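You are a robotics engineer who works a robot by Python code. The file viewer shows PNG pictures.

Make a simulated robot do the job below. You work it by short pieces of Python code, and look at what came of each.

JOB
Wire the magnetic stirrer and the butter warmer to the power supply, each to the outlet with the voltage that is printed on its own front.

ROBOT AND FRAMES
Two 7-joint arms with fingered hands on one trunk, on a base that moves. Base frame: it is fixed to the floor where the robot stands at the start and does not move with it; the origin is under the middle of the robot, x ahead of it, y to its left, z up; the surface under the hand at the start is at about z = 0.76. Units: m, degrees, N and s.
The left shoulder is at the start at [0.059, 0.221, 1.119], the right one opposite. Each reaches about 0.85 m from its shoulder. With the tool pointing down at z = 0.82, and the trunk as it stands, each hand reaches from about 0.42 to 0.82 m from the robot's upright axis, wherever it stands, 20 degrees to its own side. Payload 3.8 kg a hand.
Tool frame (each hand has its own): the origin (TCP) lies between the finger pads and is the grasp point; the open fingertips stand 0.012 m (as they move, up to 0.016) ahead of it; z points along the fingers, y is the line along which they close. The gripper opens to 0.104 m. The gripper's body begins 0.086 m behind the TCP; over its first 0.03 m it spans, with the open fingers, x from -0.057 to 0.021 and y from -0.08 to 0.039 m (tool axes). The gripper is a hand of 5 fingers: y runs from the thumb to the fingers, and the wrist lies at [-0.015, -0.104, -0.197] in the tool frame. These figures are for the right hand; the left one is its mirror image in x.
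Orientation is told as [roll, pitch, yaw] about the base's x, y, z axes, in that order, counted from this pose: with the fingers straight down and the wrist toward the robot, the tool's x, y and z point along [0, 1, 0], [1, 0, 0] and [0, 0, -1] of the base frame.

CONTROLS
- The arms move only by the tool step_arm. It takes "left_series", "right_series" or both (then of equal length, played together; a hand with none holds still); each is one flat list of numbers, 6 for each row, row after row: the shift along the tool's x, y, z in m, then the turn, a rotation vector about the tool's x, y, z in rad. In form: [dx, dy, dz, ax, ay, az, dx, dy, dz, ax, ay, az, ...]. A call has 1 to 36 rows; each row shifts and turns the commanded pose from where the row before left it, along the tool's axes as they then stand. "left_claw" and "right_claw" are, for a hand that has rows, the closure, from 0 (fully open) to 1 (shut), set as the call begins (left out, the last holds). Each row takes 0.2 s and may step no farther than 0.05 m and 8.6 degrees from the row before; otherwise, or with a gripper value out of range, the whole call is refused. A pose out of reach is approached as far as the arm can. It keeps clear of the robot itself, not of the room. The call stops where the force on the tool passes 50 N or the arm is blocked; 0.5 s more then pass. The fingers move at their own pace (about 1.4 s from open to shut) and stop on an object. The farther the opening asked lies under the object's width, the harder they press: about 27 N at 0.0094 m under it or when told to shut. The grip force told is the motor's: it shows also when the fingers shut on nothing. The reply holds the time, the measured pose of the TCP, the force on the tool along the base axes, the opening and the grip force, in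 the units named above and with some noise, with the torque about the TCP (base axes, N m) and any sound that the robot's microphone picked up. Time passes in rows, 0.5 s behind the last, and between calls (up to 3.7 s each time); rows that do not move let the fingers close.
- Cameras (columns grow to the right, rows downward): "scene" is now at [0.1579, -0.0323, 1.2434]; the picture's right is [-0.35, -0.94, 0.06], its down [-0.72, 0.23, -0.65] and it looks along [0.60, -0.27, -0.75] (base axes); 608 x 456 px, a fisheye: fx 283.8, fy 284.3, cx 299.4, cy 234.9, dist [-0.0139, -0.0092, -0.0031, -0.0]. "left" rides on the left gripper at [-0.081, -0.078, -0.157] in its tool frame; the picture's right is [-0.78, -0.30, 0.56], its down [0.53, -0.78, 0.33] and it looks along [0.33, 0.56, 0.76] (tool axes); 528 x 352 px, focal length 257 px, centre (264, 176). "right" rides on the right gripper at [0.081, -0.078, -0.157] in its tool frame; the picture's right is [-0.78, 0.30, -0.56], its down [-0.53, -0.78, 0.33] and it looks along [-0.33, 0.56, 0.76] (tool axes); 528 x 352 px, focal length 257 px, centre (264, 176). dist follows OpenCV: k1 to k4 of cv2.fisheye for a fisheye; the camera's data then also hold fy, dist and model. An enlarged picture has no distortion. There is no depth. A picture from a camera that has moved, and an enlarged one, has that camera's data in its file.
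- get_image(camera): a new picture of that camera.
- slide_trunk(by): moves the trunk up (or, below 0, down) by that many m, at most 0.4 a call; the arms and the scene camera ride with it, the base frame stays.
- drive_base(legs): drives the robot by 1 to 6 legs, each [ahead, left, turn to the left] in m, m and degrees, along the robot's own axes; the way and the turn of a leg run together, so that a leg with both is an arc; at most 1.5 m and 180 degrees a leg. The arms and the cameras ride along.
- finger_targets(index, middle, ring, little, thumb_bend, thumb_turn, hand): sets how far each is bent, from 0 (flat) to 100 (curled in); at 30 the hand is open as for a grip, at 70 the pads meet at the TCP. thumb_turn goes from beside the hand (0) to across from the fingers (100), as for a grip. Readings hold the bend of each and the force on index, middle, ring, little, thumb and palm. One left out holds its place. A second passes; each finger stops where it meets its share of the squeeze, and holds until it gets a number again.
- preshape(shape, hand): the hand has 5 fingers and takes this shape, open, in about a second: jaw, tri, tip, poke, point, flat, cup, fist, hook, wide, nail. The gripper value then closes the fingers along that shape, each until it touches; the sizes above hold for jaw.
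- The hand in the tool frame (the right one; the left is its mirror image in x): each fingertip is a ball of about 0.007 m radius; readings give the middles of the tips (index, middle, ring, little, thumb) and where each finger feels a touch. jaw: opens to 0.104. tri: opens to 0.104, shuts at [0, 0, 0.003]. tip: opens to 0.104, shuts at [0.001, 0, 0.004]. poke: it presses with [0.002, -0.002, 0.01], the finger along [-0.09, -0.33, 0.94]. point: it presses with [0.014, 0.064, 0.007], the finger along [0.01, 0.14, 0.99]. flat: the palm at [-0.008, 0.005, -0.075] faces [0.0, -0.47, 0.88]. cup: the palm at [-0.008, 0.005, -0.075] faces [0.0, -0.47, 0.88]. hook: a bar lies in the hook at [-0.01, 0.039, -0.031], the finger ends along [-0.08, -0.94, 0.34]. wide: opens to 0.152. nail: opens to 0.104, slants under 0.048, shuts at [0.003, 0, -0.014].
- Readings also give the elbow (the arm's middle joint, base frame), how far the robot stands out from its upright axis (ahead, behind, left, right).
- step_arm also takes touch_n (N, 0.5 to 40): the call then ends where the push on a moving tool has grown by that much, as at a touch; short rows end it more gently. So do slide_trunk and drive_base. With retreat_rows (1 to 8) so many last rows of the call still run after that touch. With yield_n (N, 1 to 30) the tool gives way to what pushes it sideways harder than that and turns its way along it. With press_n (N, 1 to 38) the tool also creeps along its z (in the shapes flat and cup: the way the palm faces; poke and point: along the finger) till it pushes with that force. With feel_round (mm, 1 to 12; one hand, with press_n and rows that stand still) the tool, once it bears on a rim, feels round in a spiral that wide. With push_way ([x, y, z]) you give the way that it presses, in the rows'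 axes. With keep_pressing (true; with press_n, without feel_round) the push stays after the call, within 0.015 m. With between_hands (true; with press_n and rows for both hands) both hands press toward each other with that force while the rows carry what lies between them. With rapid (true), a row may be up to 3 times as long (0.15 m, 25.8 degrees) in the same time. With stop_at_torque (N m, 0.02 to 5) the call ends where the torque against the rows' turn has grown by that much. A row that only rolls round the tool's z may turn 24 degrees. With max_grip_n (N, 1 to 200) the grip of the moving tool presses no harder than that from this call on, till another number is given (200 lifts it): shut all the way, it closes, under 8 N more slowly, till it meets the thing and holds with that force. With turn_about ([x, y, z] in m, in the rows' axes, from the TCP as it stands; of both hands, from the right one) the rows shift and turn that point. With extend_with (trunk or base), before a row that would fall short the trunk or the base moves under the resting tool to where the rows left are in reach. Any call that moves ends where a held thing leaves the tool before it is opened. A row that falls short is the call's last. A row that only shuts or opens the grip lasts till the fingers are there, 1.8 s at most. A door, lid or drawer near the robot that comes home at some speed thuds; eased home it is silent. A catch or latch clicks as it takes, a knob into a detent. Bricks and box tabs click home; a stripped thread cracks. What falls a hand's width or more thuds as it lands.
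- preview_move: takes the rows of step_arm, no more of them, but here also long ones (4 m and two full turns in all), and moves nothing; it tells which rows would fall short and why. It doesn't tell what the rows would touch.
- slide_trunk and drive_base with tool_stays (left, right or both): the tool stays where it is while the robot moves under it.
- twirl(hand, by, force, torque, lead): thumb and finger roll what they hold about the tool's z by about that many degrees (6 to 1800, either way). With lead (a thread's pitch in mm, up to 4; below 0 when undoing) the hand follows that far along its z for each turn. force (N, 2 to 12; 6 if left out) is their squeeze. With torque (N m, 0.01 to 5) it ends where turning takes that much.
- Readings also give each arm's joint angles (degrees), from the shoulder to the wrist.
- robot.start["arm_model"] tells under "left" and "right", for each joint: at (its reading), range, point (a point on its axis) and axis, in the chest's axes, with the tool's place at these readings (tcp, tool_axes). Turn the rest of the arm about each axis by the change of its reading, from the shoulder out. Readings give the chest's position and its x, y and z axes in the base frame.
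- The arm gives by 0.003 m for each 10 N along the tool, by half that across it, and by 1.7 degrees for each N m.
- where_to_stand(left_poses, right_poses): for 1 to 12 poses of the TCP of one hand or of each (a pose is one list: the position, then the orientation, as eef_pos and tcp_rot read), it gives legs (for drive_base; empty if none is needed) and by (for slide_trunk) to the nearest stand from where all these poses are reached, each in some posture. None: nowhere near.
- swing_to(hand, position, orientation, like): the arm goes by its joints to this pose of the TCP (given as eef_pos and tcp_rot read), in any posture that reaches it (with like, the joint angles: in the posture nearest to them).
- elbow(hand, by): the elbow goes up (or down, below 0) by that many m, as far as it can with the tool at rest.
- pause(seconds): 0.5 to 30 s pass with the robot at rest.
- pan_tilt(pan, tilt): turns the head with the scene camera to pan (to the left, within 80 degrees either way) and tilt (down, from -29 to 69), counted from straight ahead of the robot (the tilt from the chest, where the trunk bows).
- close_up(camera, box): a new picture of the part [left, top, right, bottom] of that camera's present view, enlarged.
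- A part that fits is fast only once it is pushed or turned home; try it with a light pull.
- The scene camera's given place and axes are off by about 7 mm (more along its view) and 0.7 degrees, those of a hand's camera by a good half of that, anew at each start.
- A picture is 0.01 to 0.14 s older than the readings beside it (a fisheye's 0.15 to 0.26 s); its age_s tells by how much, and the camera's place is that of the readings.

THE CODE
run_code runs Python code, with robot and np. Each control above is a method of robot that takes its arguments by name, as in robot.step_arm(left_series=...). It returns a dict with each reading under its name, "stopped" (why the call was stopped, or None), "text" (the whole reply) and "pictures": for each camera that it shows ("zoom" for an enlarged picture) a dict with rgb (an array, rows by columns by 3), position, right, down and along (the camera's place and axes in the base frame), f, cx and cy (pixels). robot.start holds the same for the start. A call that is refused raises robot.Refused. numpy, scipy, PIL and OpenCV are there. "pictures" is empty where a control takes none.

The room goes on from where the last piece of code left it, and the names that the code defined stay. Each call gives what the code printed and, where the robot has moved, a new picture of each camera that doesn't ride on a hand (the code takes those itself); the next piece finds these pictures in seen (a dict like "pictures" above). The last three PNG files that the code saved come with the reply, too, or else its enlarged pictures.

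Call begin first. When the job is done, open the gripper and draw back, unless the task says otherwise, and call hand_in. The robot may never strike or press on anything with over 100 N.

Request:
begin()

```text
The code runs in /workdir/runs/start0.
clock: 0.0
left_eef_pos: [0.5546, 0.0549, 1.027]
left_tcp_rot: [0.0, -0.1, 0.0]
left_wrist_force: [-0.3, 0.7, 0.9]
left_torque: [0.02, -0.03, 0.04]
left_width: 0.1036
left_grasp_force: 0.0
left_shape: jaw
left_bend: [30.0, 30.0, 30.0, 30.0, 30.0, 97.0]
left_finger forces: [0.0, 0.1, 0.0, 0.0, 0.0, 0.1]
left_fingertips: [[-0.0061, 0.0576, 0.0033], [0.0119, 0.0588, 0.0045], [0.0279, 0.0606, -0.0003], [0.0431, 0.056, -0.0194], [0.0002, -0.0585, 0.0019]]
left_joint angles: [68.6, 10.8, -34.5, 103.3, 22.8, -114.2, 39.9]
left_elbow: [0.3195, 0.2583, 0.989]
right_eef_pos: [0.4271, -0.4177, 1.0087]
right_tcp_rot: [0.1, 0.0, 0.0]
right_wrist_force: [-0.5, 0.6, -0.1]
right_torque: [0.01, -0.03, -0.04]
right_width: 0.1035
right_grasp_force: 0.0
right_shape: jaw
right_bend: [30.0, 30.0, 30.0, 30.0, 30.0, 97.0]
right_finger forces: [0.0, 0.0, 0.0, 0.0, 0.0, 0.0]
right_fingertips: [[0.0057, 0.0582, 0.0034], [-0.011, 0.0589, 0.0044], [-0.0275, 0.0588, -0.0002], [-0.0427, 0.0571, -0.0186], [0.0003, -0.0591, 0.0016]]
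right_joint angles: [42.3, 124.2, -33.1, 123.4, 105.7, -42.3, 17.3]
right_elbow: [0.0029, -0.4709, 1.2598]
trunk travel left (down, up): [-0.2, 0.256]
robot x, y, heading: [0.0015, -0.0002, 0.2]
stands out: [0.63, 0.316, 0.326, 0.543]
chest position: [0.0199, 0.0001, 1.1262]
chest axes: [[0.9851, 0.0, -0.1721], [0.0, 1.0, 0.0001], [0.1721, -0.0001, 0.9851]]
head pan, tilt: [-20.6, 39.8]
at 0 s; pictures: scene
```

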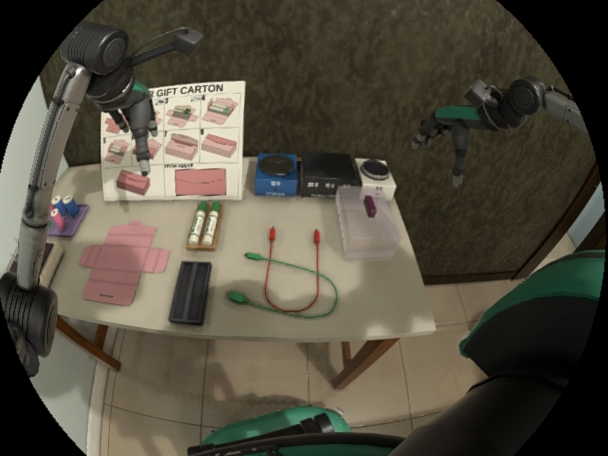

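```python
from PIL import Image
import json
def save(p,name,scale=1):
    im=Image.fromarray(p['rgb'])
    if scale!=1: im=im.resize((int(im.width*scale),int(im.height*scale)),Image.LANCZOS)
    im.save(name)
print({k:(v if k not in('pictures','text') else None) for k,v in robot.start.items()})
r=robot.close_up(camera='scene',box=[245,135,410,230])
p=r['pictures']; print(p.keys()); print({k:v for k,v in p['zoom'].items() if k!='rgb'}, p['zoom']['rgb'].shape)
save(p['zoom'],'a.png')
r=robot.close_up(camera='scene',box=[215,210,355,330])
save(r['pictures']['zoom'],'b.png')
```

```text
{'stopped': None, 'text': None, 'clock': 0.0, 'left_eef_pos': [0.5546, 0.0549, 1.027], 'left_tcp_rot': [0.0, -0.1, 0.0], 'left_wrist_force': [-0.3, 0.7, 0.9], 'left_torque': [0.02, -0.03, 0.04], 'left_width': 0.1036, 'left_grasp_force': 0.0, 'left_shape': 'jaw', 'left_bend': [30.0, 30.0, 30.0, 30.0, 30.0, 97.0], 'left_finger forces': [0.0, 0.1, 0.0, 0.0, 0.0, 0.1], 'left_fingertips': [[-0.0061, 0.0576, 0.0033], [0.0119, 0.0588, 0.0045], [0.0279, 0.0606, -0.0003], [0.0431, 0.056, -0.0194], [0.0002, -0.0585, 0.0019]], 'left_joint angles': [68.6, 10.8, -34.5, 103.3, 22.8, -114.2, 39.9], 'left_elbow': [0.3195, 0.2583, 0.989], 'right_eef_pos': [0.4271, -0.4177, 1.0087], 'right_tcp_rot': [0.1, 0.0, 0.0], 'right_wrist_force': [-0.5, 0.6, -0.1], 'right_torque': [0.01, -0.03, -0.04], 'right_width': 0.1035, 'right_grasp_force': 0.0, 'right_shape': 'jaw', 'right_bend': [30.0, 30.0, 30.0, 30.0, 30.0, 97.0], 'right_finger forces': [0.0, 0.0, 0.0, 0.0, 0.0, 0.0], 'right_fingertips': [[0.0057, 0.0582, 0.0034], [-0.011, 0.0589, 0.0044], [-0.0275, 0.0588, -0.0002], [-0.0427, 0.0571, -0.0186], [0.0003, -0.0591, 0.0016]], 'right_joint angles': [42.3, 124.2, -33.1, 123.4, 105.7, -42.3, 17.3], 'right_elbow': [0.0029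, -0.4709, 1.2598], 'trunk travel left (down, up)': [-0.2, 0.256], 'robot x, y, heading': [0.0015, -0.0002, 0.2], 'stands out': [0.63, 0.316, 0.326, 0.543], 'chest position': [0.0199, 0.0001, 1.1262], 'chest axes': [[0.9851, 0.0, -0.1721], [0.0, 1.0, 0.0001], [0.1721, -0.0001, 0.9851]], 'head pan, tilt': [-20.6, 39.8], 'pictures': None, 'arm_model': {'left': {'at': [68.6, 10.83, -34.55, 103.29, 22.79, -114.22, 39.93], 'range': [[-66.0, 170.0], [-23.0, 147.0], [-147.0, 147.0], [2.0, 144.0], [-164.0, 164.0], [-115.0, 115.0], [-172.0, 172.0]], 'point': [[0.0397, 0.1522, 0.0002], [0.0397, 0.2212, 0.0002], [0.1198, 0.2377, -0.0312], [0.3186, 0.2596, -0.0829], [0.3664, 0.1998, -0.0052], [0.4062, 0.0693, 0.1712], [0.4464, 0.0693, 0.1336]], 'axis': [[0.0, -1.0, 0.0001], [0.3647, 0.0001, 0.9311], [-0.9146, -0.1878, 0.3582], [-0.0627, -0.809, -0.5844], [-0.1787, 0.5852, -0.791], [-0.4382, -0.7671, -0.4686], [-0.7301, -0.0004, 0.6834]], 'slides': [False, False, False, False, False, False, False], 'tcp': [0.543, 0.0543, -0.0052], 'tool_axes': [[-0.0005, 1.0, 0.0], [0.9851, 0.0005, 0.1718], [0.1718, 0.0001, -0.9851]]}, 'right': {'at': [42.34, 124.17, -33.14, 123.41, 105.72, -42.25, 17.26], 'range': [[-66.0, 170.0], [-23.0, 147.0], [-147.0, 147.0], [2.0, 144.0], [-164.0, 164.0], [-115.0, 115.0], [-172.0, 172.0]], 'point': [[0.0397, -0.152, 0.0002], [0.0397, -0.221, 0.0002], [0.0065, -0.2935, 0.0366], [-0.0435, -0.4717, 0.1283], [0.065, -0.4762, 0.1384], [0.2834, -0.4318, 0.1302], [0.3235, -0.4318, 0.0927]], 'axis': [[0.0, -1.0, 0.0001], [-0.739, -0.0001, -0.6737], [-0.3785, -0.8273, 0.4152], [-0.0627, 0.4704, 0.8802], [0.9793, 0.1992, -0.0367], [0.2024, -0.955, 0.217], [0.7303, -0.0004, -0.6831]], 'slides': [False, False, False, False, False, False, False], 'tcp': [0.4202, -0.4168, -0.0461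], 'tool_axes': [[0.0003, 1.0, -0.0002], [0.9851, -0.0003, 0.1722], [0.1722, -0.0003, -0.9851]]}}}
dict_keys(['zoom'])
{'position': array([ 0.1579, -0.0323,  1.2434]), 'right': array([-0.3463, -0.9362,  0.0604]), 'down': array([-0.723 ,  0.2253, -0.6531]), 'along': array([ 0.5978, -0.2699, -0.7548]), 'f': 957.1, 'cx': 194.2, 'cy': 498.6, 'age_s': 0.209} (608, 608, 3)
at 0 s; pictures: a.png, b.png
```

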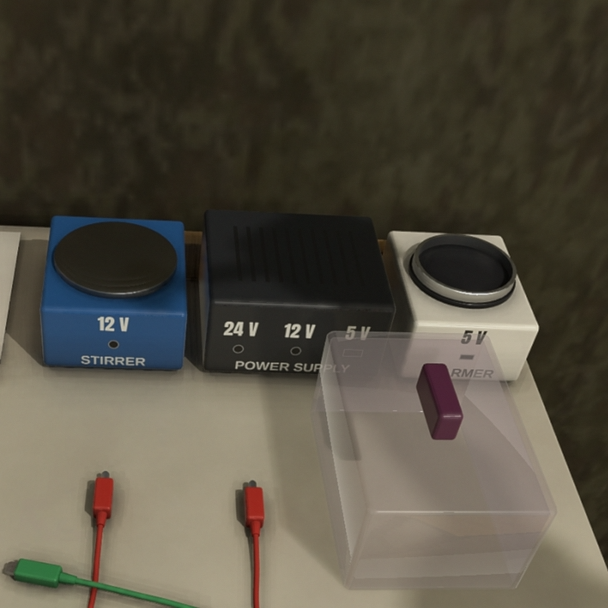

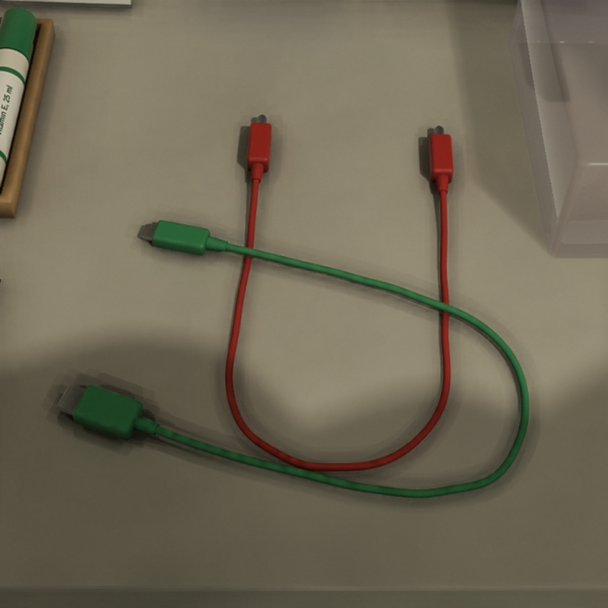

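```python
r=robot.close_up(camera='scene',box=[325,170,415,265]); save(r['pictures']['zoom'],'a.png')
r=robot.close_up(camera='scene',box=[290,160,390,215]); save(r['pictures']['zoom'],'b.png')
r=robot.close_up(camera='scene',box=[215,220,300,310]); save(r['pictures']['zoom'],'c.png')
print(robot.start['pictures']['scene'].keys())
print({k:v for k,v in robot.start['pictures']['scene'].items() if k!='rgb'})
```

```text
dict_keys(['position', 'right', 'down', 'along', 'f', 'cx', 'cy', 'fy', 'dist', 'model', 'age_s', 'rgb'])
{'position': array([ 0.1579, -0.0323,  1.2434]), 'right': array([-0.3463, -0.9362,  0.0604]), 'down': array([-0.723 ,  0.2253, -0.6531]), 'along': array([ 0.5978, -0.2699, -0.7548]), 'f': 283.8, 'cx': 299.4, 'cy': 234.9, 'fy': 284.3, 'dist': array([-0.0139, -0.0092, -0.0031, -0.    ]), 'model': 'fisheye', 'age_s': 0.209}
at 0 s; pictures: a.png, b.png, c.png
```

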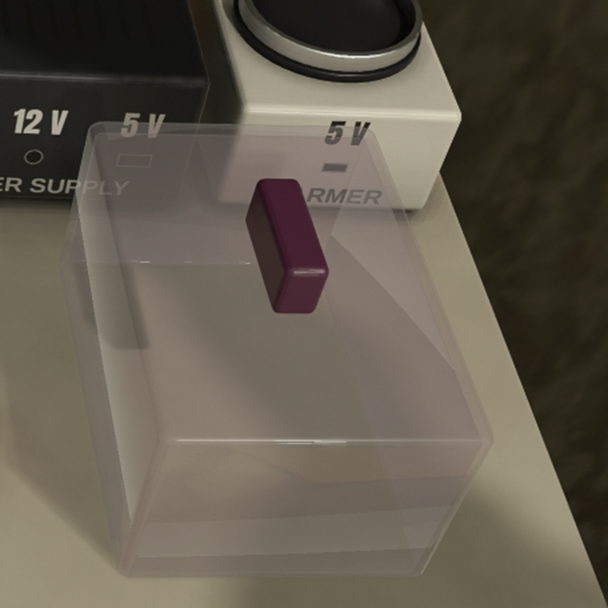

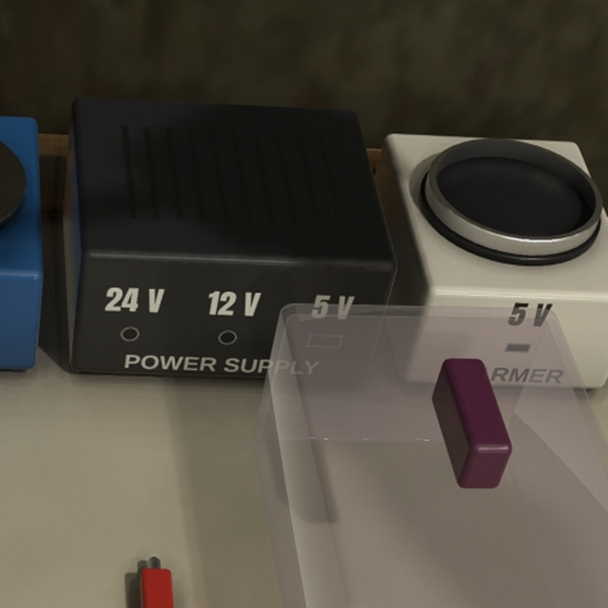

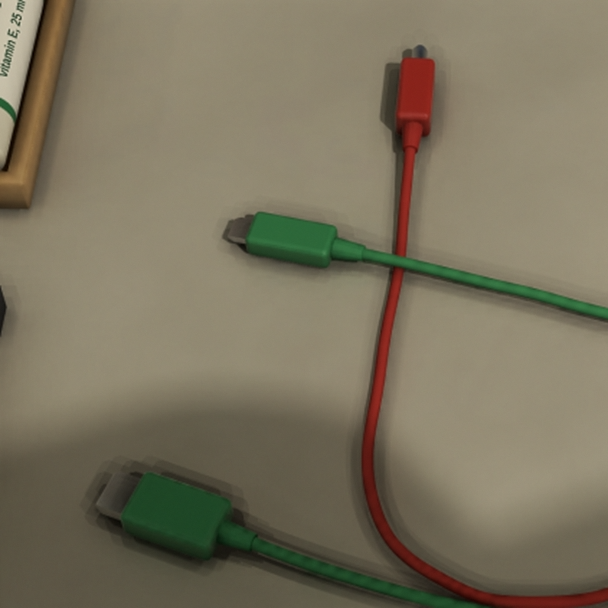

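```python
import cv2
from scipy.spatial.transform import Rotation as Rot
np.set_printoptions(precision=4,suppress=True,linewidth=160)
def ray(p,u,v):
    if p.get('model')=='fisheye':
        K=np.array([[p['f'],0,p['cx']],[0,p['fy'],p['cy']],[0,0,1.]])
        xy=cv2.fisheye.undistortPoints(np.array([[[u,v]]],float),K,np.array(p['dist'],float))[0,0]
    else:
        xy=np.array([(u-p['cx'])/p['f'],(v-p['cy'])/p.get('fy',p['f'])])
    d=np.array(p['right'])*xy[0]+np.array(p['down'])*xy[1]+np.array(p['along'])
    return np.array(p['position'],float),d/np.linalg.norm(d)
def hit(p,u,v,z=0.76,ax=2):
    o,d=ray(p,u,v); return o+d*(z-o[ax])/d[ax]
def proj(p,X):
    X=np.array(X,float)-p['position']
    c=np.array([X@p['right'],X@p['down'],X@p['along']])
    if p.get('model')=='fisheye':
        K=np.array([[p['f'],0,p['cx']],[0,p['fy'],p['cy']],[0,0,1.]])
        return cv2.fisheye.distortPoints((c[:2]/c[2]).reshape(1,1,2),K,np.array(p['dist'],float))[0,0]
    return np.array([p['cx']+p['f']*c[0]/c[2],p['cy']+p.get('fy',p['f'])*c[1]/c[2]])
def tri(*obs):
    A=np.zeros((3,3));b=np.zeros(3);rs=[]
    for p,u,v in obs:
        o,d=ray(p,u,v);M=np.eye(3)-np.outer(d,d);A+=M;b+=M@o;rs.append((M,o))
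    X=np.linalg.solve(A,b)
    return X,[round(float(np.linalg.norm(M@(X-o))),4) for M,o in rs]
S0=robot.start['pictures']['scene']
for n,(u,v) in dict(red1=(272,234),red2=(317,238),gC=(254,256),gA=(238,297),tblFR=(435,331),tblFL=(60,315),stirL=(256,194),stirR=(297,195),psL=(302,196),psR=(352,197),warmR=(392,198),covFL=(345,261),covFR=(394,259),tblBR=(392,190),trayBR=(203,324),trayTR=(211,263),glue=(215,249),glue2=(223,204)).items():
    print(n,hit(S0,u,v))
```

```text
red1 [ 0.5617 -0.147   0.76  ]
red2 [ 0.5203 -0.2399  0.76  ]
gC [ 0.5141 -0.0927  0.76  ]
gA [ 0.4281 -0.0373  0.76  ]
tblFR [ 0.2225 -0.3765  0.76  ]
tblFL [0.4786 0.3909 0.76  ]
stirL [ 0.7052 -0.1461  0.76  ]
stirR [ 0.6704 -0.2465  0.76  ]
psL [ 0.6631 -0.2576  0.76  ]
psR [ 0.6235 -0.3847  0.76  ]
warmR [ 0.5905 -0.4964  0.76  ]
covFL [ 0.4425 -0.273   0.76  ]
covFR [ 0.4104 -0.3838  0.76  ]
tblBR [ 0.6205 -0.5169  0.76  ]
trayBR [0.3902 0.0406 0.76  ]
trayTR [ 0.5231 -0.      0.76  ]
glue [ 0.5576 -0.0148  0.76  ]
glue2 [ 0.6942 -0.0568  0.76  ]
at 0 s; pictures: none, as the robot has not moved
```

```python
R0=np.array([[0,1,0],[1,0,0],[0,0,-1.]]).T
def rpy2R(r): return Rot.from_euler('xyz',r,degrees=True).as_matrix()@R0
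def R2rpy(R): return Rot.from_matrix(R@R0.T).as_euler('xyz',degrees=True)
TH=-18.5
def setframe(th):
    global TH,U,V,Z,T
    TH=th;a=np.radians(th);U=np.array([np.cos(a),np.sin(a),0]);V=np.array([-np.sin(a),np.cos(a),0]);Z=np.array([0,0,1.]);T=np.stack([U,V,Z],1)
setframe(-18.5)
def W(u,v,z): return T@np.array([u,v,z],float)
def tf(X): return T.T@np.array(X,float)
last=dict(robot.start)
def upd(r):
    for k,v in r.items():
        if k not in('pictures',): last[k]=v
    return r
def pose(h): return np.array(last[h+'_eef_pos'],float),rpy2R(last[h+'_tcp_rot'])
def rows_to(p0,R0_,p1,R1,step=0.03,ang=7.0,nmin=1):
    rv=Rot.from_matrix(R0_.T@R1).as_rotvec()
    n=max(nmin,int(np.ceil(np.linalg.norm(p1-p0)/step)),int(np.ceil(np.degrees(np.linalg.norm(rv))/ang)))
    rows=[];R=R0_.copy();dR=Rot.from_rotvec(rv/n).as_matrix()
    for i in range(n):
        rows.append(list(R.T@(p1-p0)/n)+list(rv/n));R=R@dR
    return rows
def flat(rows): return [float(x) for r in rows for x in r]
def st(h,r=None):
    r=r or last
    print(h,'uvz',tf(r[h+'_eef_pos']),'rpy',r[h+'_tcp_rot'],'F(uvz)',np.round(tf(r[h+'_wrist_force']),1),'w',r[h+'_width'],'g',r[h+'_grasp_force'],'ff',r[h+'_finger forces'],'stop',r.get('stopped'))
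def move(h,p=None,R=None,step=0.03,ang=7.0,claw=None,hold=0,quiet=False,nmin=1,**kw):
    p0,Rc=pose(h)
    p=p0 if p is None else np.array(p,float);R=Rc if R is None else R
    rows=rows_to(p0,Rc,p,R,step,ang,nmin)+[[0]*6]*hold
    while rows:
        a={h+'_series':flat(rows[:36])};rows=rows[36:]
        if claw is not None:a[h+'_claw']=claw
        r=upd(robot.step_arm(**a,**kw))
        if r['stopped']:break
    if not quiet: st(h)
    return r
def prev(h,p,R):
    p0,Rc=pose(h)
    r=robot.preview_move(**{h+'_series':flat(rows_to(p0,Rc,np.array(p),R,0.05,8.5)[:36])})
    return r['text']
def Ryaw(y,tilt=0):
    # yaw in table frame, tilt about the tool's y
    return rpy2R([0,0,y+TH])@Rot.from_euler('y',tilt,degrees=True).as_matrix()
for name,y in (('idx',-90),('lit',90)):
    poses=[list(W(0.67,v,0.79))+list(R2rpy(Ryaw(y))) for v in (0.03,-0.10,-0.145,-0.235)]+[list(W(0.57,0.037,0.77))+list(R2rpy(Ryaw(y)))]
    print(name,'right',robot.where_to_stand(right_poses=poses)['text'])
    print(name,'left',robot.where_to_stand(left_poses=poses)['text'])
print(prev('right',W(0.67,-0.1,0.9),Ryaw(-90)))
```

```text
idx right legs: [[0.075, 0.075, 0.0]]
by: -0.1
idx left legs: [[0.075, -0.075, 0.0], [0.0, 0.0, -30.0]]
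by: -0.1
lit right legs: [[0.075, 0.0, 0.0]]
by: -0.1
lit left legs: [[0.075, -0.075, 0.0], [0.0, 0.0, -60.0]]
by: -0.1
every row is in reach
right fingertips at the last pose, as now bent (base frame): [[0.59, -0.364, 0.896], [0.574, -0.36, 0.895], [0.558, -0.354, 0.899], [0.544, -0.347, 0.918], [0.622, -0.251, 0.897]]
at 0 s; pictures: scene
```

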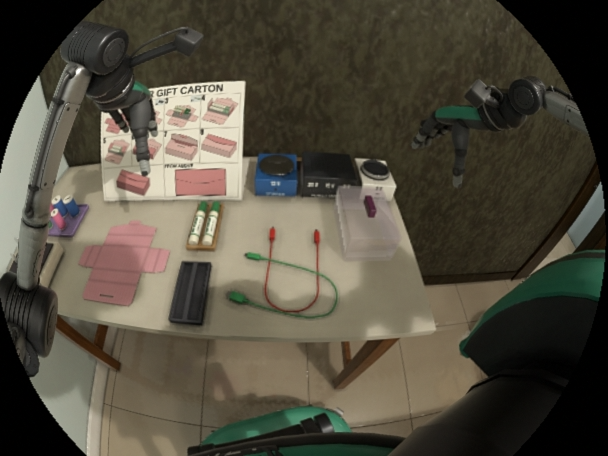

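```python
def img(c,name=None,scale=1.5):
    r=robot.get_image(camera=c);p=r['pictures'][c]
    if name: save(p,name,scale)
    return p
L0=img('left','a.png');Rr0=img('right','b.png')
print({k:v for k,v in Rr0.items() if k!='rgb'})
print(tf(last['left_eef_pos']),tf(last['right_eef_pos']))
```

```text
{'position': array([ 0.3472, -0.3367,  1.1661]), 'right': array([ 0.2971, -0.7767,  0.5554]), 'down': array([-0.7771, -0.5347, -0.3319]), 'along': array([ 0.5548, -0.333 , -0.7625]), 'f': 256.9, 'cx': 264.0, 'cy': 176.0, 'age_s': 0.028}
[0.5085 0.228  1.027 ] [ 0.5376 -0.2606  1.0087]
at 0 s; pictures: a.png, b.png
```

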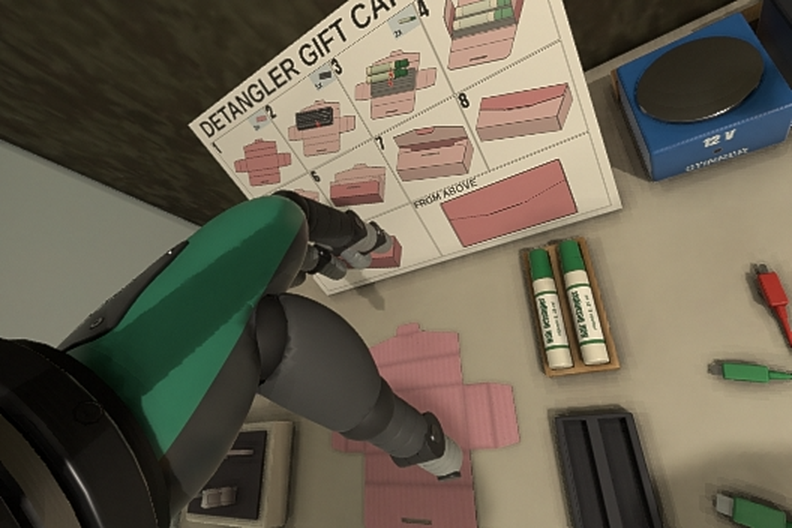

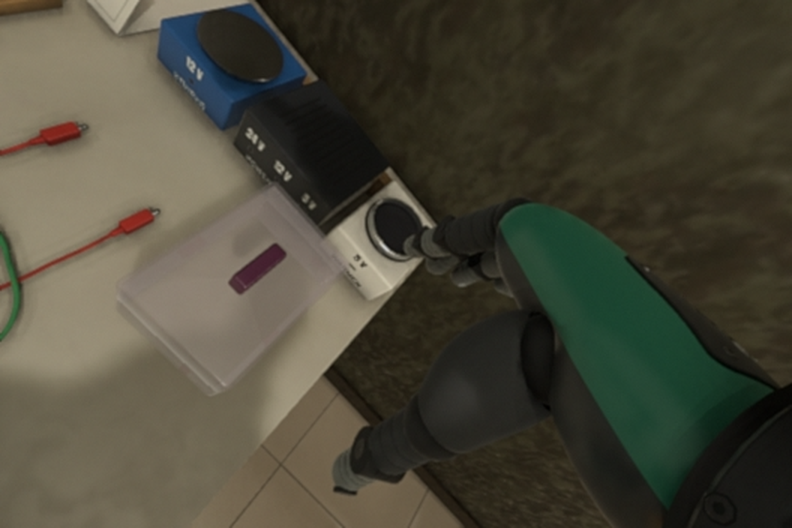

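```python
def zoom(c,box,name=None,scale=1):
    p=robot.close_up(camera=c,box=[int(round(b)) for b in box])['pictures']['zoom']
    if name: save(p,name,scale)
    return p
def zat(c,X,half,name=None,scale=1):
    p=img(c);u,v=proj(p,X);H,Wd=p['rgb'].shape[:2]
    u=np.clip(u,half,Wd-half);v=np.clip(v,half,H-half)
    return zoom(c,[u-half,v-half,u+half,v+half],name,scale)
A1=zoom('right',[70,100,240,270],'a.png',1.5)
A2=zoom('scene',[320,170,420,270],'b.png',1.5)
A3=zoom('right',[100,10,290,200],'c.png',1.5)
print(A1['rgb'].shape,A2['rgb'].shape)
```

```text
(352, 528, 3) (608, 608, 3)
at 0 s; pictures: a.png, b.png, c.png
```

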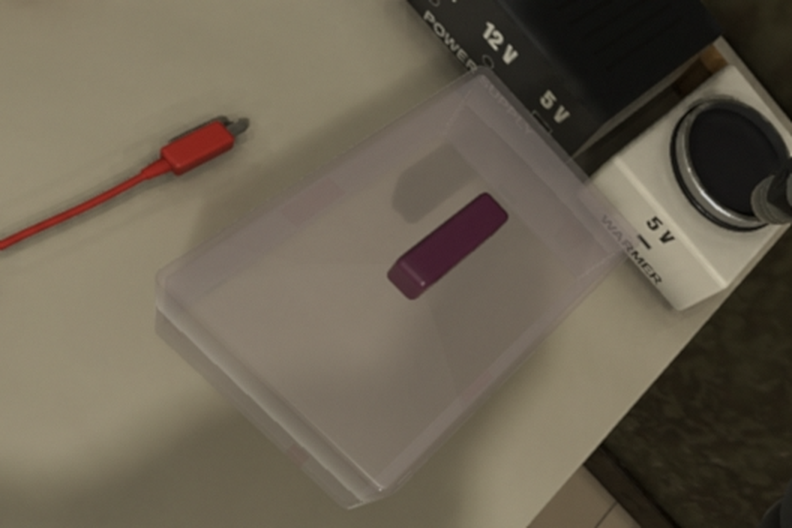

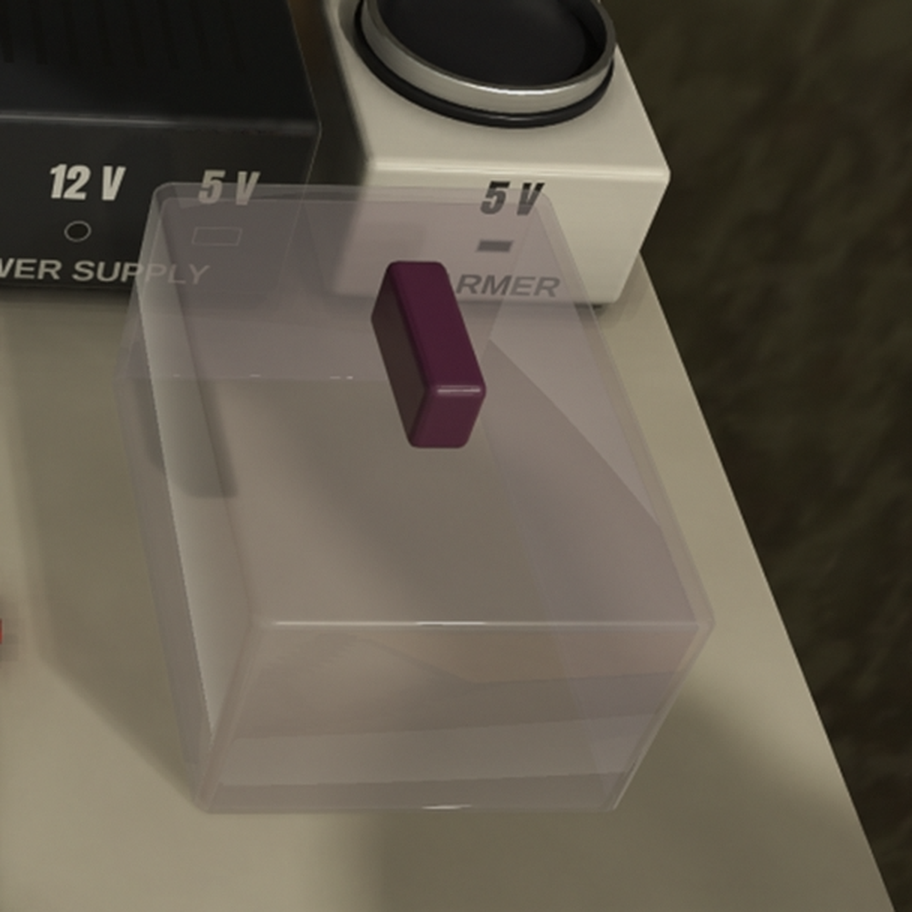

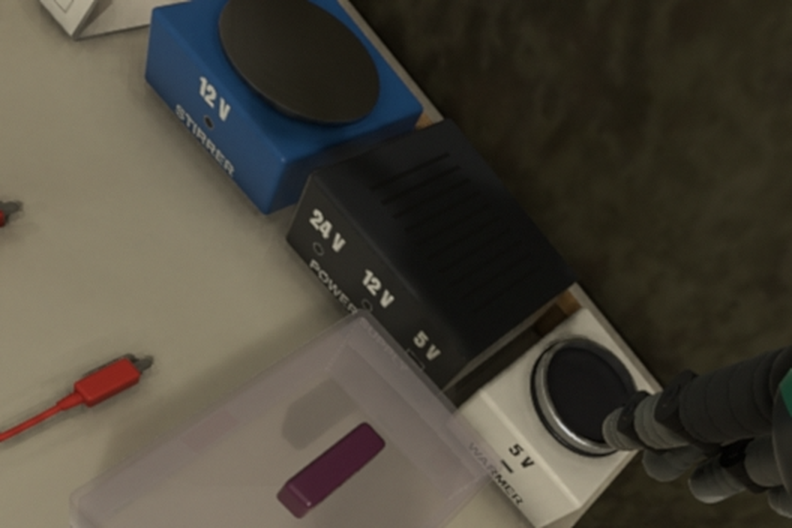

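```python
s=1.5
def t2(n,a,b):
    X,e=tri((a[0],a[1]/s,a[2]/s),(b[0],b[1]/s,b[2]/s));print(n,tf(X),e);return X
t2('cov top BL',(A1,482,66),(A2,158,184))
t2('cov top FL',(A1,156,277),(A2,255,622))
t2('cov top FR',(A1,385,497),(A2,712,622))
t2('cov bot FL',(A1,156,332),(A2,203,811))
t2('cov bot FR',(A1,350,507),(A2,614,809))
t2('handle top far mid',(A1,497,204),(A2,417,262))
t2('handle top near mid',(A1,413,272),(A2,459,390))
t2('handle bot near mid',(A1,400,288),(A2,438,447))
t2('12V',(A1,488,62),(A2,77,231))
t2('5V',(A1,541,121),(A2,217,236))
t2('warm',(A1,644,242),(A2,495,246))
t2('warm bot R',(A1,678,310),(A2,615,304))
```

```text
cov top BL [ 0.6714 -0.1174  0.8242] [0.0047, 0.0047]
cov top FL [ 0.5036 -0.1215  0.8298] [0.0074, 0.0074]
cov top FR [ 0.5059 -0.234   0.8309] [0.0084, 0.0084]
cov bot FL [ 0.5026 -0.123   0.7554] [0.0075, 0.0075]
cov bot FR [ 0.5073 -0.2344  0.7533] [0.0074, 0.0074]
handle top far mid [ 0.6149 -0.1765  0.8462] [0.0057, 0.0057]
handle top near mid [ 0.5658 -0.1776  0.8477] [0.0061, 0.0061]
handle bot near mid [ 0.5649 -0.1776  0.8281] [0.0064, 0.0064]
12V [ 0.7092 -0.1048  0.7748] [0.0042, 0.0042]
5V [ 0.7101 -0.1489  0.7739] [0.0038, 0.0038]
warm [ 0.7124 -0.2403  0.77  ] [0.0054, 0.0054]
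warm bot R [ 0.7145 -0.2882  0.7454] [0.0057, 0.0057]
at 0 s; pictures: none, as the robot has not moved
```

```python
from scipy.optimize import least_squares
AM=robot.start['arm_model']
def fk(h,q,pts=False):
    m=AM[h];R=np.eye(3);t=np.zeros(3);P=[]
    for i in range(7):
        a=np.array(m['axis'][i]);a=a/np.linalg.norm(a);p=np.array(m['point'][i])
        P.append(R@p+t)
        Ri=Rot.from_rotvec(a*np.radians(q[i]-m['at'][i])).as_matrix()
        t=R@(p-Ri@p)+t;R=R@Ri
    out=(R@np.array(m['tcp'])+t,R@np.array(m['tool_axes']).T)
    return out+(np.array(P),) if pts else out
def chest(): return np.array(last['chest position']),np.array(last['chest axes']).T
def ik(h,p,R,ch=None,q0=None,n=6,seed=0):
    c,C=ch or chest();pc=C.T@(p-c);Rc=C.T@R
    rg=np.array(AM[h]['range']);mid=rg.mean(1);hw=(rg[:,1]-rg[:,0])/2;rs=np.random.RandomState(seed);out=[]
    for k in range(n):
        qs=np.array(q0 if (q0 is not None and k==0) else mid+hw*rs.uniform(-.7,.7,7),float)
        def f(q):
            a,b=fk(h,q);return np.r_[(a-pc)*100,Rot.from_matrix(b.T@Rc).as_rotvec()*20,0.05*((q-mid)/hw)**3]
        s=least_squares(f,np.clip(qs,rg[:,0]+1e-3,rg[:,1]-1e-3),bounds=(rg[:,0],rg[:,1]),max_nfev=40)
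        e=np.linalg.norm(s.fun[:6])
        if e<0.05: out.append((round(float(np.min(np.minimum(s.x-rg[:,0],rg[:,1]-s.x))),1),np.round(s.x),tf(C@fk(h,s.x,True)[2][3]+c)))
    return sorted(out,key=lambda x:-x[0])
c,C=chest()
def chs(dx,dy,dth,dz):
    Rz=Rot.from_euler('z',dth,degrees=True).as_matrix();return Rz@c+np.array([dx,dy,dz]),Rz@C
tests={'stir':(W(0.69,0.03,0.785),Ryaw(-90)),'warm':(W(0.69,-0.24,0.785),Ryaw(-90)),'red1':(W(0.575,0.037,0.765),Ryaw(-90)),'gA':(W(0.418,0.1,0.765),Ryaw(-15)),'covdown':(W(0.43,-0.2,0.84),Ryaw(-90))}
import time
for stand in [(0.075,0.075,0,-0.1),(0.10,0.12,-18,-0.1),(0.1,0.12,-18,-0.05)]:
    print(stand);t0=time.time()
    for n,(p,R) in tests.items():
        o=ik('right',p,R,chs(*stand),q0=last['right_joint angles'],n=3);print(' ',n,o[:2])
    print(time.time()-t0)
```

```text
(0.075, 0.075, 0, -0.1)
  stir [(3.9, array([ 104.,   28., -103.,   66.,   76., -111.,  143.]), array([ 0.4661, -0.1156,  1.0308])), (0.0, array([  63.,  -19.,   18.,   66.,  -69., -115.,   83.]), array([0.3721, 0.0638, 0.8738]))]
  warm [(20.5, array([-42., 127.,  27.,  83.,  86., -85., 128.]), array([ 0.3988, -0.2595,  1.1121])), (16.6, array([ 59.,  -4.,  39.,  83., -69., -98.,  53.]), array([ 0.3982, -0.0187,  0.8472]))]
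  red1 [(0.0, array([ -63.,  147.,   58.,   97.,   94., -103.,  166.]), array([ 0.4555, -0.1468,  1.0828])), (0.0, array([ -63.,  147.,   58.,   97.,   94., -103.,  166.]), array([ 0.4555, -0.1468,  1.0828]))]
  gA [(1.5, array([  97.,   41., -101.,  143.,   52., -110.,  132.]), array([ 0.4532, -0.183 ,  1.002 ])), (1.5, array([  -1.,  -12.,  -35.,  143.,  -53., -109.,   33.]), array([ 0.1221, -0.0336,  0.7373]))]
  covdown []
3.045858383178711
(0.1, 0.12, -18, -0.1)
  stir [(5.6, array([  98.,    3.,  -95.,   45.,   64., -109.,  128.]), array([ 0.4107, -0.0605,  1.0082])), (0.0, array([  71.,  -20.,   -5.,   45.,  -44., -115.,   94.]), array([0.371 , 0.0282, 0.9128]))]
  warm [(11.1, array([  63.,    1.,   11.,   62.,  -46., -104.,   67.]), array([ 0.3699, -0.084 ,  0.8694])), (8.6, array([  85.,   38.,  -69.,   62.,   39., -106.,  105.]), array([ 0.3602, -0.2313,  0.9657]))]
  red1 []
  gA [(5.4, array([  86.,   34.,  -92.,  139.,   42., -109.,  113.]), array([ 0.37  , -0.2119,  0.9582])), (5.4, array([   3.,  -10.,  -41.,  139.,  -43., -108.,   28.]), array([ 0.1063, -0.0051,  0.7346]))]
  covdown [(10.0, array([ -8., 128.,  14., 134.,  90., -90., 145.]), array([ 0.2044, -0.2982,  1.1892])), (10.0, array([ -7., 131.,  13., 134.,  92., -88., 145.]), array([ 0.2044, -0.2911,  1.1982]))]
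3.35017728805542
(0.1, 0.12, -18, -0.05)
  stir [(9.9, array([  93.,    2.,  -96.,   41.,   62., -105.,  128.]), array([ 0.4081, -0.0519,  1.0327])), (4.1, array([  68.,  -19.,   -6.,   41.,  -42., -110.,   99.]), array([0.3661, 0.0249, 0.949 ]))]
  warm [(16.2, array([ 60.,   0.,  12.,  60., -46., -99.,  70.]), array([ 0.3598, -0.081 ,  0.9036])), (11.7, array([  77.,   36.,  -62.,   60.,   31., -103.,  105.]), array([ 0.3569, -0.2212,  0.9827]))]
  red1 [(4.5, array([  95.,   19., -101.,   83.,   72., -111.,  155.]), array([ 0.4029, -0.1376,  1.0395]))]
  gA [(8.5, array([ -2.,  -5., -40., 136., -40., -99.,  35.]), array([ 0.0796, -0.0331,  0.7815])), (5.0, array([  68.,   35.,  -87.,  136.,   24., -110.,  105.]), array([ 0.3379, -0.2148,  0.9349]))]
  covdown [(10.2, array([-18., 128.,  15., 134.,  84., -86., 151.]), array([ 0.232 , -0.2994,  1.2201])), (10.2, array([-18., 128.,  15., 134.,  84., -86., 151.]), array([ 0.2321, -0.2988,  1.221 ]))]
3.5022077560424805
at 0 s; pictures: none, as the robot has not moved
```

```python
def fing(h='right'):
    print(last[h+'_shape'],'w',last[h+'_width'],'bend',last[h+'_bend']);print('  ',last[h+'_fingertips'])
def claw(h,c,n=1,**kw):
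    r=upd(robot.step_arm(**{h+'_series':[0.]*6*n,h+'_claw':c},**kw));return r
ims=[]
for sh in ('tri','tip','nail'):
    upd(robot.preshape(shape=sh,hand='right'));fing()
    for cl in (0.7,0.88):
        claw('right',cl);fing()
    a=zoom('scene',[400,70,530,200])['rgb'];b=img('right')['rgb']
    ims.append(np.hstack([cv2.resize(a,(352,352)),b]))
Image.fromarray(np.vstack(ims)).save('a.png')
```

```text
tri w 0.102 bend [31.0, 30.0, 92.0, 92.0, 30.0, 97.0]
   [[0.0096, 0.0579, 0.0033], [-0.0091, 0.0597, 0.0041], [-0.0253, -0.0077, -0.0511], [-0.0373, -0.0092, -0.0543], [0.0003, -0.0591, 0.0016]]
tri w 0.0322 bend [59.0, 58.0, 95.0, 96.0, 57.0, 100.0]
   [[0.009, 0.0219, 0.0043], [-0.0088, 0.0222, 0.0041], [-0.0253, -0.0072, -0.0548], [-0.0366, -0.0082, -0.0621], [-0.0001, -0.0225, 0.0026]]
tri w 0.0115 bend [66.0, 67.0, 95.0, 96.0, 66.0, 100.0]
   [[0.0095, 0.0122, 0.0037], [-0.0089, 0.0116, 0.0025], [-0.0253, -0.0072, -0.0548], [-0.0366, -0.0082, -0.0621], [0.0004, -0.0128, 0.0031]]
tip w 0.0971 bend [32.0, 92.0, 95.0, 96.0, 34.0, 98.0]
   [[0.0011, 0.0561, 0.0031], [-0.0087, -0.0042, -0.046], [-0.0253, -0.0072, -0.0548], [-0.0366, -0.0082, -0.0621], [-0.0002, -0.0582, 0.0021]]
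tip w 0.0286 bend [58.0, 93.0, 95.0, 96.0, 58.0, 100.0]
   [[0.0007, 0.0226, 0.0039], [-0.0091, -0.0044, -0.0471], [-0.0253, -0.0072, -0.0548], [-0.0366, -0.0082, -0.0621], [-0.0002, -0.0234, 0.0032]]
tip w 0.0121 bend [71.0, 95.0, 97.0, 98.0, 66.0, 100.0]
   [[0.0025, 0.0049, 0.0022], [-0.0097, -0.0039, -0.0509], [-0.0258, -0.0069, -0.0575], [-0.0371, -0.0081, -0.0643], [0.0007, -0.0059, 0.001]]
nail w 0.1032 bend [30.0, 93.0, 95.0, 96.0, 33.0, 97.0]
   [[0.0015, 0.0578, 0.0032], [-0.0093, -0.0041, -0.0467], [-0.025, -0.0079, -0.0548], [-0.0361, -0.0081, -0.0622], [0.0004, -0.0593, 0.0022]]
nail w 0.0315 bend [70.0, 93.0, 95.0, 96.0, 50.0, 100.0]
   [[0.0019, 0.023, -0.0134], [-0.0093, -0.0041, -0.0467], [-0.025, -0.0079, -0.0548], [-0.0365, -0.0085, -0.0619], [0.0021, -0.0233, -0.0146]]
nail w 0.0129 bend [74.0, 94.0, 95.0, 97.0, 50.0, 100.0]
   [[0.0033, 0.0112, -0.0147], [-0.0089, -0.0034, -0.0482], [-0.0252, -0.0071, -0.0553], [-0.0361, -0.0075, -0.0619], [0.0032, -0.0145, -0.016]]
at 13 s; pictures: scene, a.png
```

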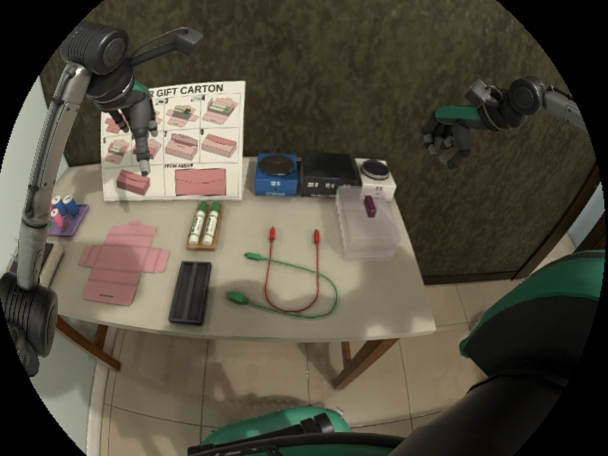

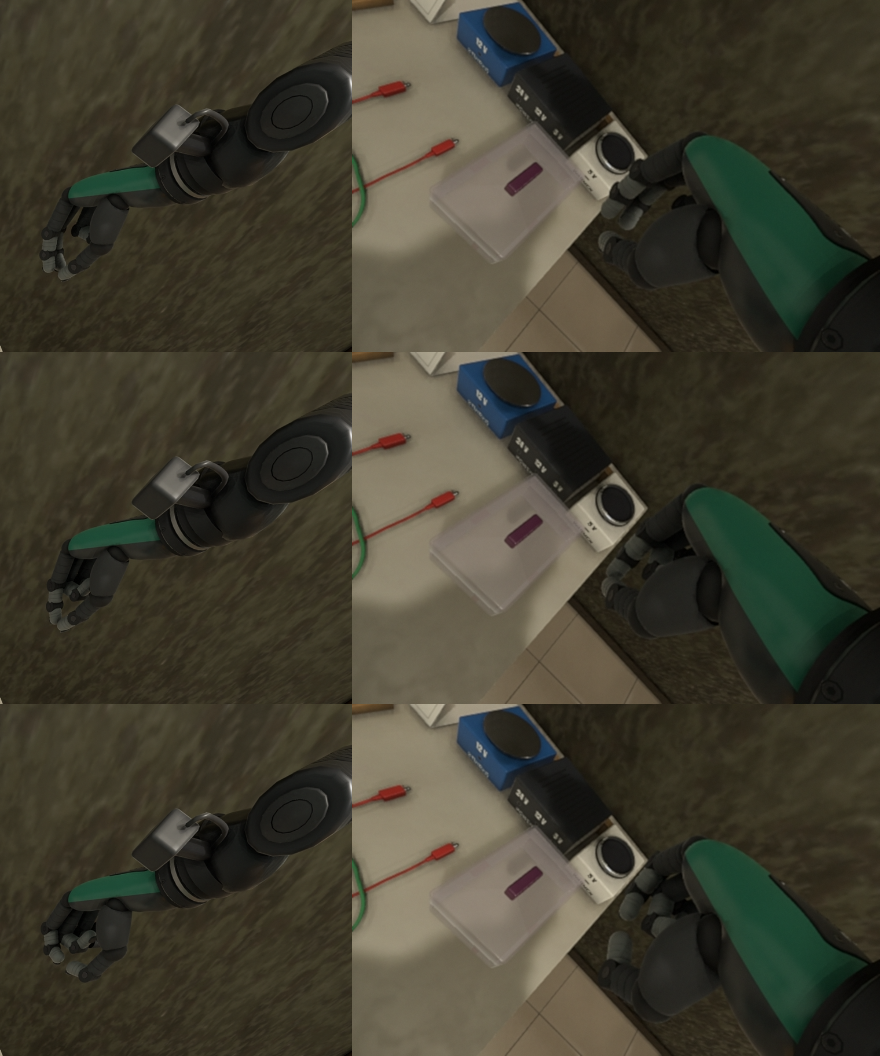

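```python
upd(robot.preshape(shape='tip',hand='right'))
tests={'stir':(W(0.69,0.03,0.785),Ryaw(-90,25)),'warm':(W(0.69,-0.24,0.785),Ryaw(-90,25)),'red1':(W(0.575,0.037,0.765),Ryaw(-90,25)),'gA':(W(0.418,0.1,0.765),Ryaw(-15,25)),'cov':(W(0.59,-0.18,0.84),Ryaw(-90,0)),'covdown':(W(0.43,-0.2,0.84),Ryaw(-90))}
q0=[-20,128,15,100,85,-85,140]
for stand in [(0.0,0.0,0,-0.0),(0.05,0.1,-18,-0.05),(0.08,0.18,-18,-0.05),(0.08,0.18,-18,0.0),(0.06,0.1,0,-0.05)]:
    print(stand)
    for n,(p,R) in tests.items():
        o=ik('right',p,R,chs(*stand),q0=q0,n=5);print(' ',n,[(a,b.astype(int).tolist(),np.round(e,2).tolist()) for a,b,e in o[:2]])
```

```text
(0.0, 0.0, 0, -0.0)
  stir [(14.1, [59, -8, -20, 47, 146, 101, -50], [0.33, -0.07, 0.95]), (13.2, [58, -10, -16, 47, -38, -100, 129], [0.33, -0.06, 0.95])]
  warm [(25.1, [35, 4, 12, 85, -41, -90, 97], [0.28, -0.17, 0.87]), (19.2, [62, 54, -64, 85, 27, -96, 145], [0.35, -0.35, 1.01])]
  red1 [(6.7, [34, -15, -18, 79, 128, 108, -57], [0.23, -0.07, 0.87]), (5.9, [34, -14, -19, 79, -51, -109, 124], [0.23, -0.07, 0.87])]
  gA [(17.4, [6, 14, -39, 127, -22, -83, 81], [0.14, -0.24, 0.83]), (17.4, [30, 33, -60, 127, -7, -90, 107], [0.27, -0.29, 0.88])]
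  cov [(7.8, [-53, 139, 38, 93, 92, -89, 151], [0.39, -0.29, 1.2]), (6.4, [100, 53, -103, 93, 70, -109, 148], [0.38, -0.33, 1.11])]
  covdown [(2.2, [105, 70, -111, 130, 74, -113, 169], [0.33, -0.4, 1.12]), (2.1, [104, 70, -111, 130, 73, -113, 169], [0.33, -0.4, 1.12])]
(0.05, 0.1, -18, -0.05)
  stir [(12.9, [80, 3, -74, 53, 23, -102, 142], [0.35, -0.09, 0.98]), (11.8, [76, 1, -67, 53, 15, -103, 139], [0.35, -0.09, 0.96])]
  warm [(24.8, [48, 10, -7, 75, -26, -90, 95], [0.28, -0.15, 0.86]), (21.7, [62, 35, -48, 75, 13, -93, 121], [0.29, -0.26, 0.93])]
  red1 [(6.6, [34, -16, -27, 87, -49, -108, 111], [0.21, -0.02, 0.83]), (5.8, [34, -15, -28, 87, 132, 109, -69], [0.21, -0.02, 0.83])]
  gA [(8.3, [12, 22, -41, 136, -6, -85, 71], [0.11, -0.2, 0.79]), (8.3, [28, 35, -54, 136, 3, -86, 88], [0.17, -0.26, 0.83])]
  cov [(4.1, [98, 41, -93, 84, 61, -111, 129], [0.32, -0.28, 1.06]), (3.9, [52, -15, 10, 84, 119, 111, -118], [0.29, -0.04, 0.88])]
  covdown [(16.2, [-33, 131, 32, 125, 86, -91, 152], [0.24, -0.32, 1.2]), (15.2, [-32, 132, 30, 125, 86, -90, 152], [0.24, -0.32, 1.2])]
(0.08, 0.18, -18, -0.05)
  stir [(15.5, [53, -6, -20, 67, -34, -99, 109], [0.3, 0.02, 0.88]), (14.8, [52, -8, -17, 67, 142, 98, -72], [0.29, 0.03, 0.87])]
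  warm [(30.1, [48, 19, -4, 72, -18, -85, 91], [0.28, -0.11, 0.87]), (29.9, [62, 44, -47, 72, 17, -85, 116], [0.27, -0.21, 0.95])]
  red1 [(9.6, [29, -8, -20, 98, 133, 105, -78], [0.2, 0.03, 0.81]), (8.9, [29, -7, -21, 98, -45, -106, 103], [0.2, 0.03, 0.81])]
  gA [(1.3, [-54, 133, 32, 143, 16, -58, 149], [0.28, -0.22, 1.14]), (1.3, [9, 46, -32, 143, 11, -75, 80], [0.1, -0.23, 0.86])]
  cov [(8.1, [-51, 139, 41, 85, 84, -86, 127], [0.3, -0.2, 1.16]), (7.6, [53, -6, 16, 85, -55, -107, 56], [0.3, 0.0, 0.88])]
  covdown [(19.9, [-19, 121, 14, 124, 78, -88, 140], [0.18, -0.27, 1.19]), (19.9, [-17, 125, 11, 124, 80, -84, 141], [0.19, -0.26, 1.21])]
(0.08, 0.18, -18, 0.0)
  stir [(17.9, [73, 16, -73, 62, 21, -97, 142], [0.34, -0.07, 1.0]), (17.3, [50, -6, -21, 62, 146, 94, -66], [0.29, 0.02, 0.92])]
  warm [(36.6, [46, 17, -3, 67, -20, -78, 94], [0.27, -0.11, 0.91]), (35.3, [58, 41, -46, 67, 14, -80, 118], [0.27, -0.2, 0.98])]
  red1 [(13.6, [26, -5, -23, 94, -42, -101, 110], [0.19, 0.01, 0.85]), (13.5, [26, -5, -23, 94, 138, 101, -70], [0.19, 0.01, 0.85])]
  gA [(7.3, [2, 42, -31, 137, 4, -67, 77], [0.07, -0.21, 0.89]), (7.3, [41, 62, -71, 137, 7, -65, 107], [0.17, -0.27, 0.99])]
  cov [(11.5, [48, -6, 15, 83, -52, -103, 61], [0.28, -0.0, 0.91]), (9.3, [83, 50, -80, 83, 48, -106, 119], [0.28, -0.23, 1.06])]
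  covdown [(21.7, [-29, 122, 16, 122, 73, -83, 145], [0.21, -0.27, 1.23]), (21.7, [-31, 119, 19, 122, 71, -86, 144], [0.2, -0.27, 1.21])]
(0.06, 0.1, 0, -0.05)
  stir [(8.9, [42, -4, -6, 84, -46, -106, 107], [0.32, 0.0, 0.84]), (7.3, [43, -1, -8, 84, 137, 108, -72], [0.32, -0.01, 0.84])]
  warm [(25.8, [33, 8, 26, 96, -36, -89, 79], [0.3, -0.08, 0.82]), (24.7, [53, 74, -53, 96, 34, -90, 139], [0.32, -0.31, 1.01])]
  red1 [(6.3, [21, -12, -10, 108, 122, 109, -77], [0.21, 0.01, 0.8]), (5.5, [21, -11, -10, 108, -57, -110, 103], [0.21, 0.01, 0.8])]
  gA []
  cov [(22.4, [-28, 125, 17, 105, 87, -88, 141], [0.35, -0.26, 1.19]), (10.3, [-24, 137, 6, 105, 97, -77, 141], [0.35, -0.22, 1.23])]
  covdown [(3.3, [16, 121, -23, 141, 81, -90, 154], [0.24, -0.32, 1.21]), (3.3, [17, 119, -24, 141, 80, -91, 154], [0.24, -0.32, 1.2])]
at 15 s; pictures: scene
```

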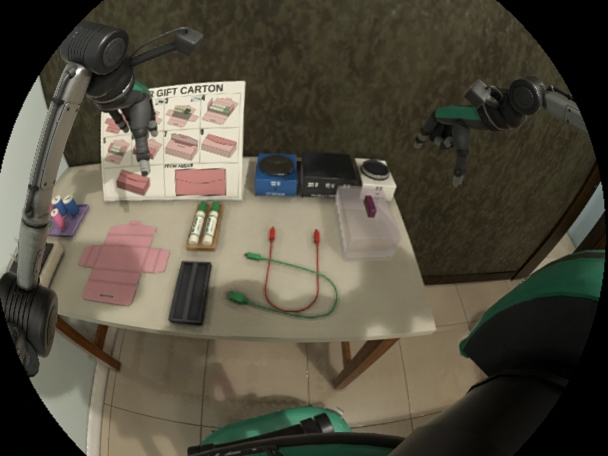

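```python
upd(robot.pan_tilt(pan=45,tilt=50));S1=img('scene','a.png',1.5)
upd(robot.pan_tilt(pan=0,tilt=65));S2=img('scene','b.png',1.5)
```

```text
at 22 s; pictures: scene, a.png, b.png
```

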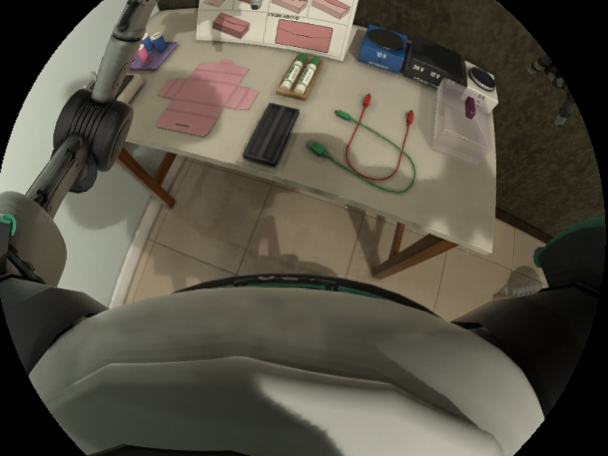

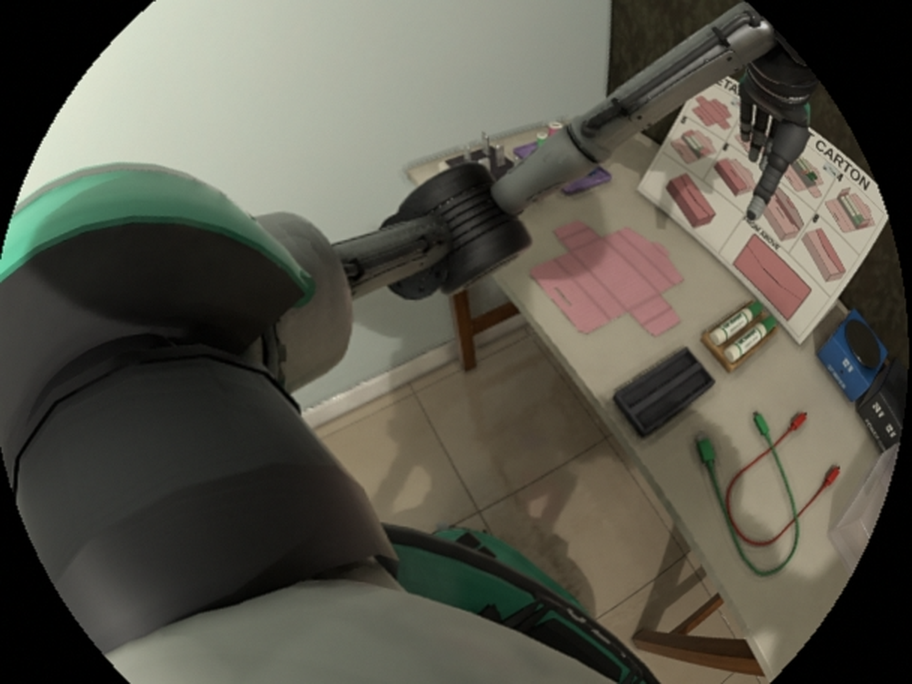

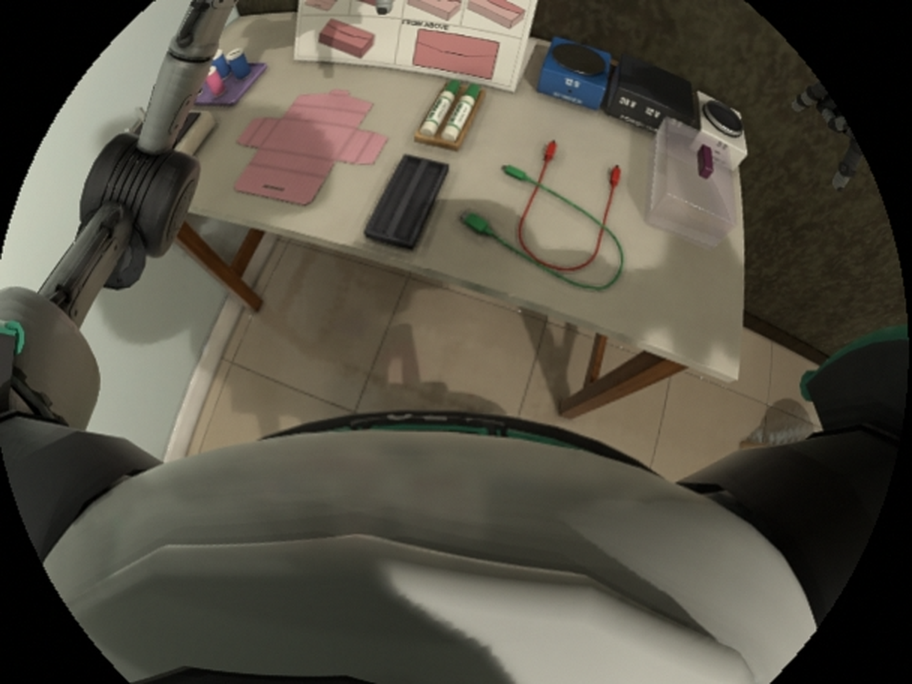

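```python
for n,(p,u,v) in dict(wall1=(S1,320,425),wall2=(S1,450,362),legL=(S1,470,368),legL2=(S2,258,308),legR=(S2,565,415),wall3=(S2,190,445),wall4=(S2,240,310),back1=(S2,750,330),back2=(S2,820,365),thing=(S2,775,430),base=(S1,460,530)).items():
    print(n,tf(hit(p,u/1.5,v/1.5,0.0)))
save(S2,'tmp.jpg')
z=zoom('scene',[470,240,570,320],'a.png')
```

```text
wall1 [-0.1783  0.8499  0.    ]
wall2 [ 0.3173  0.8434 -0.    ]
legL [0.3648 0.7869 0.    ]
legL2 [0.3753 0.789  0.    ]
legR [ 0.3601 -0.2376  0.    ]
wall3 [-0.1316  0.8458  0.    ]
wall4 [0.3488 0.8533 0.    ]
back1 [ 0.8649 -0.8786  0.    ]
back2 [ 0.8659 -1.3183  0.    ]
thing [ 0.5314 -1.0628  0.    ]
base [0.0849 0.3237 0.    ]
at 24 s; pictures: a.png
```

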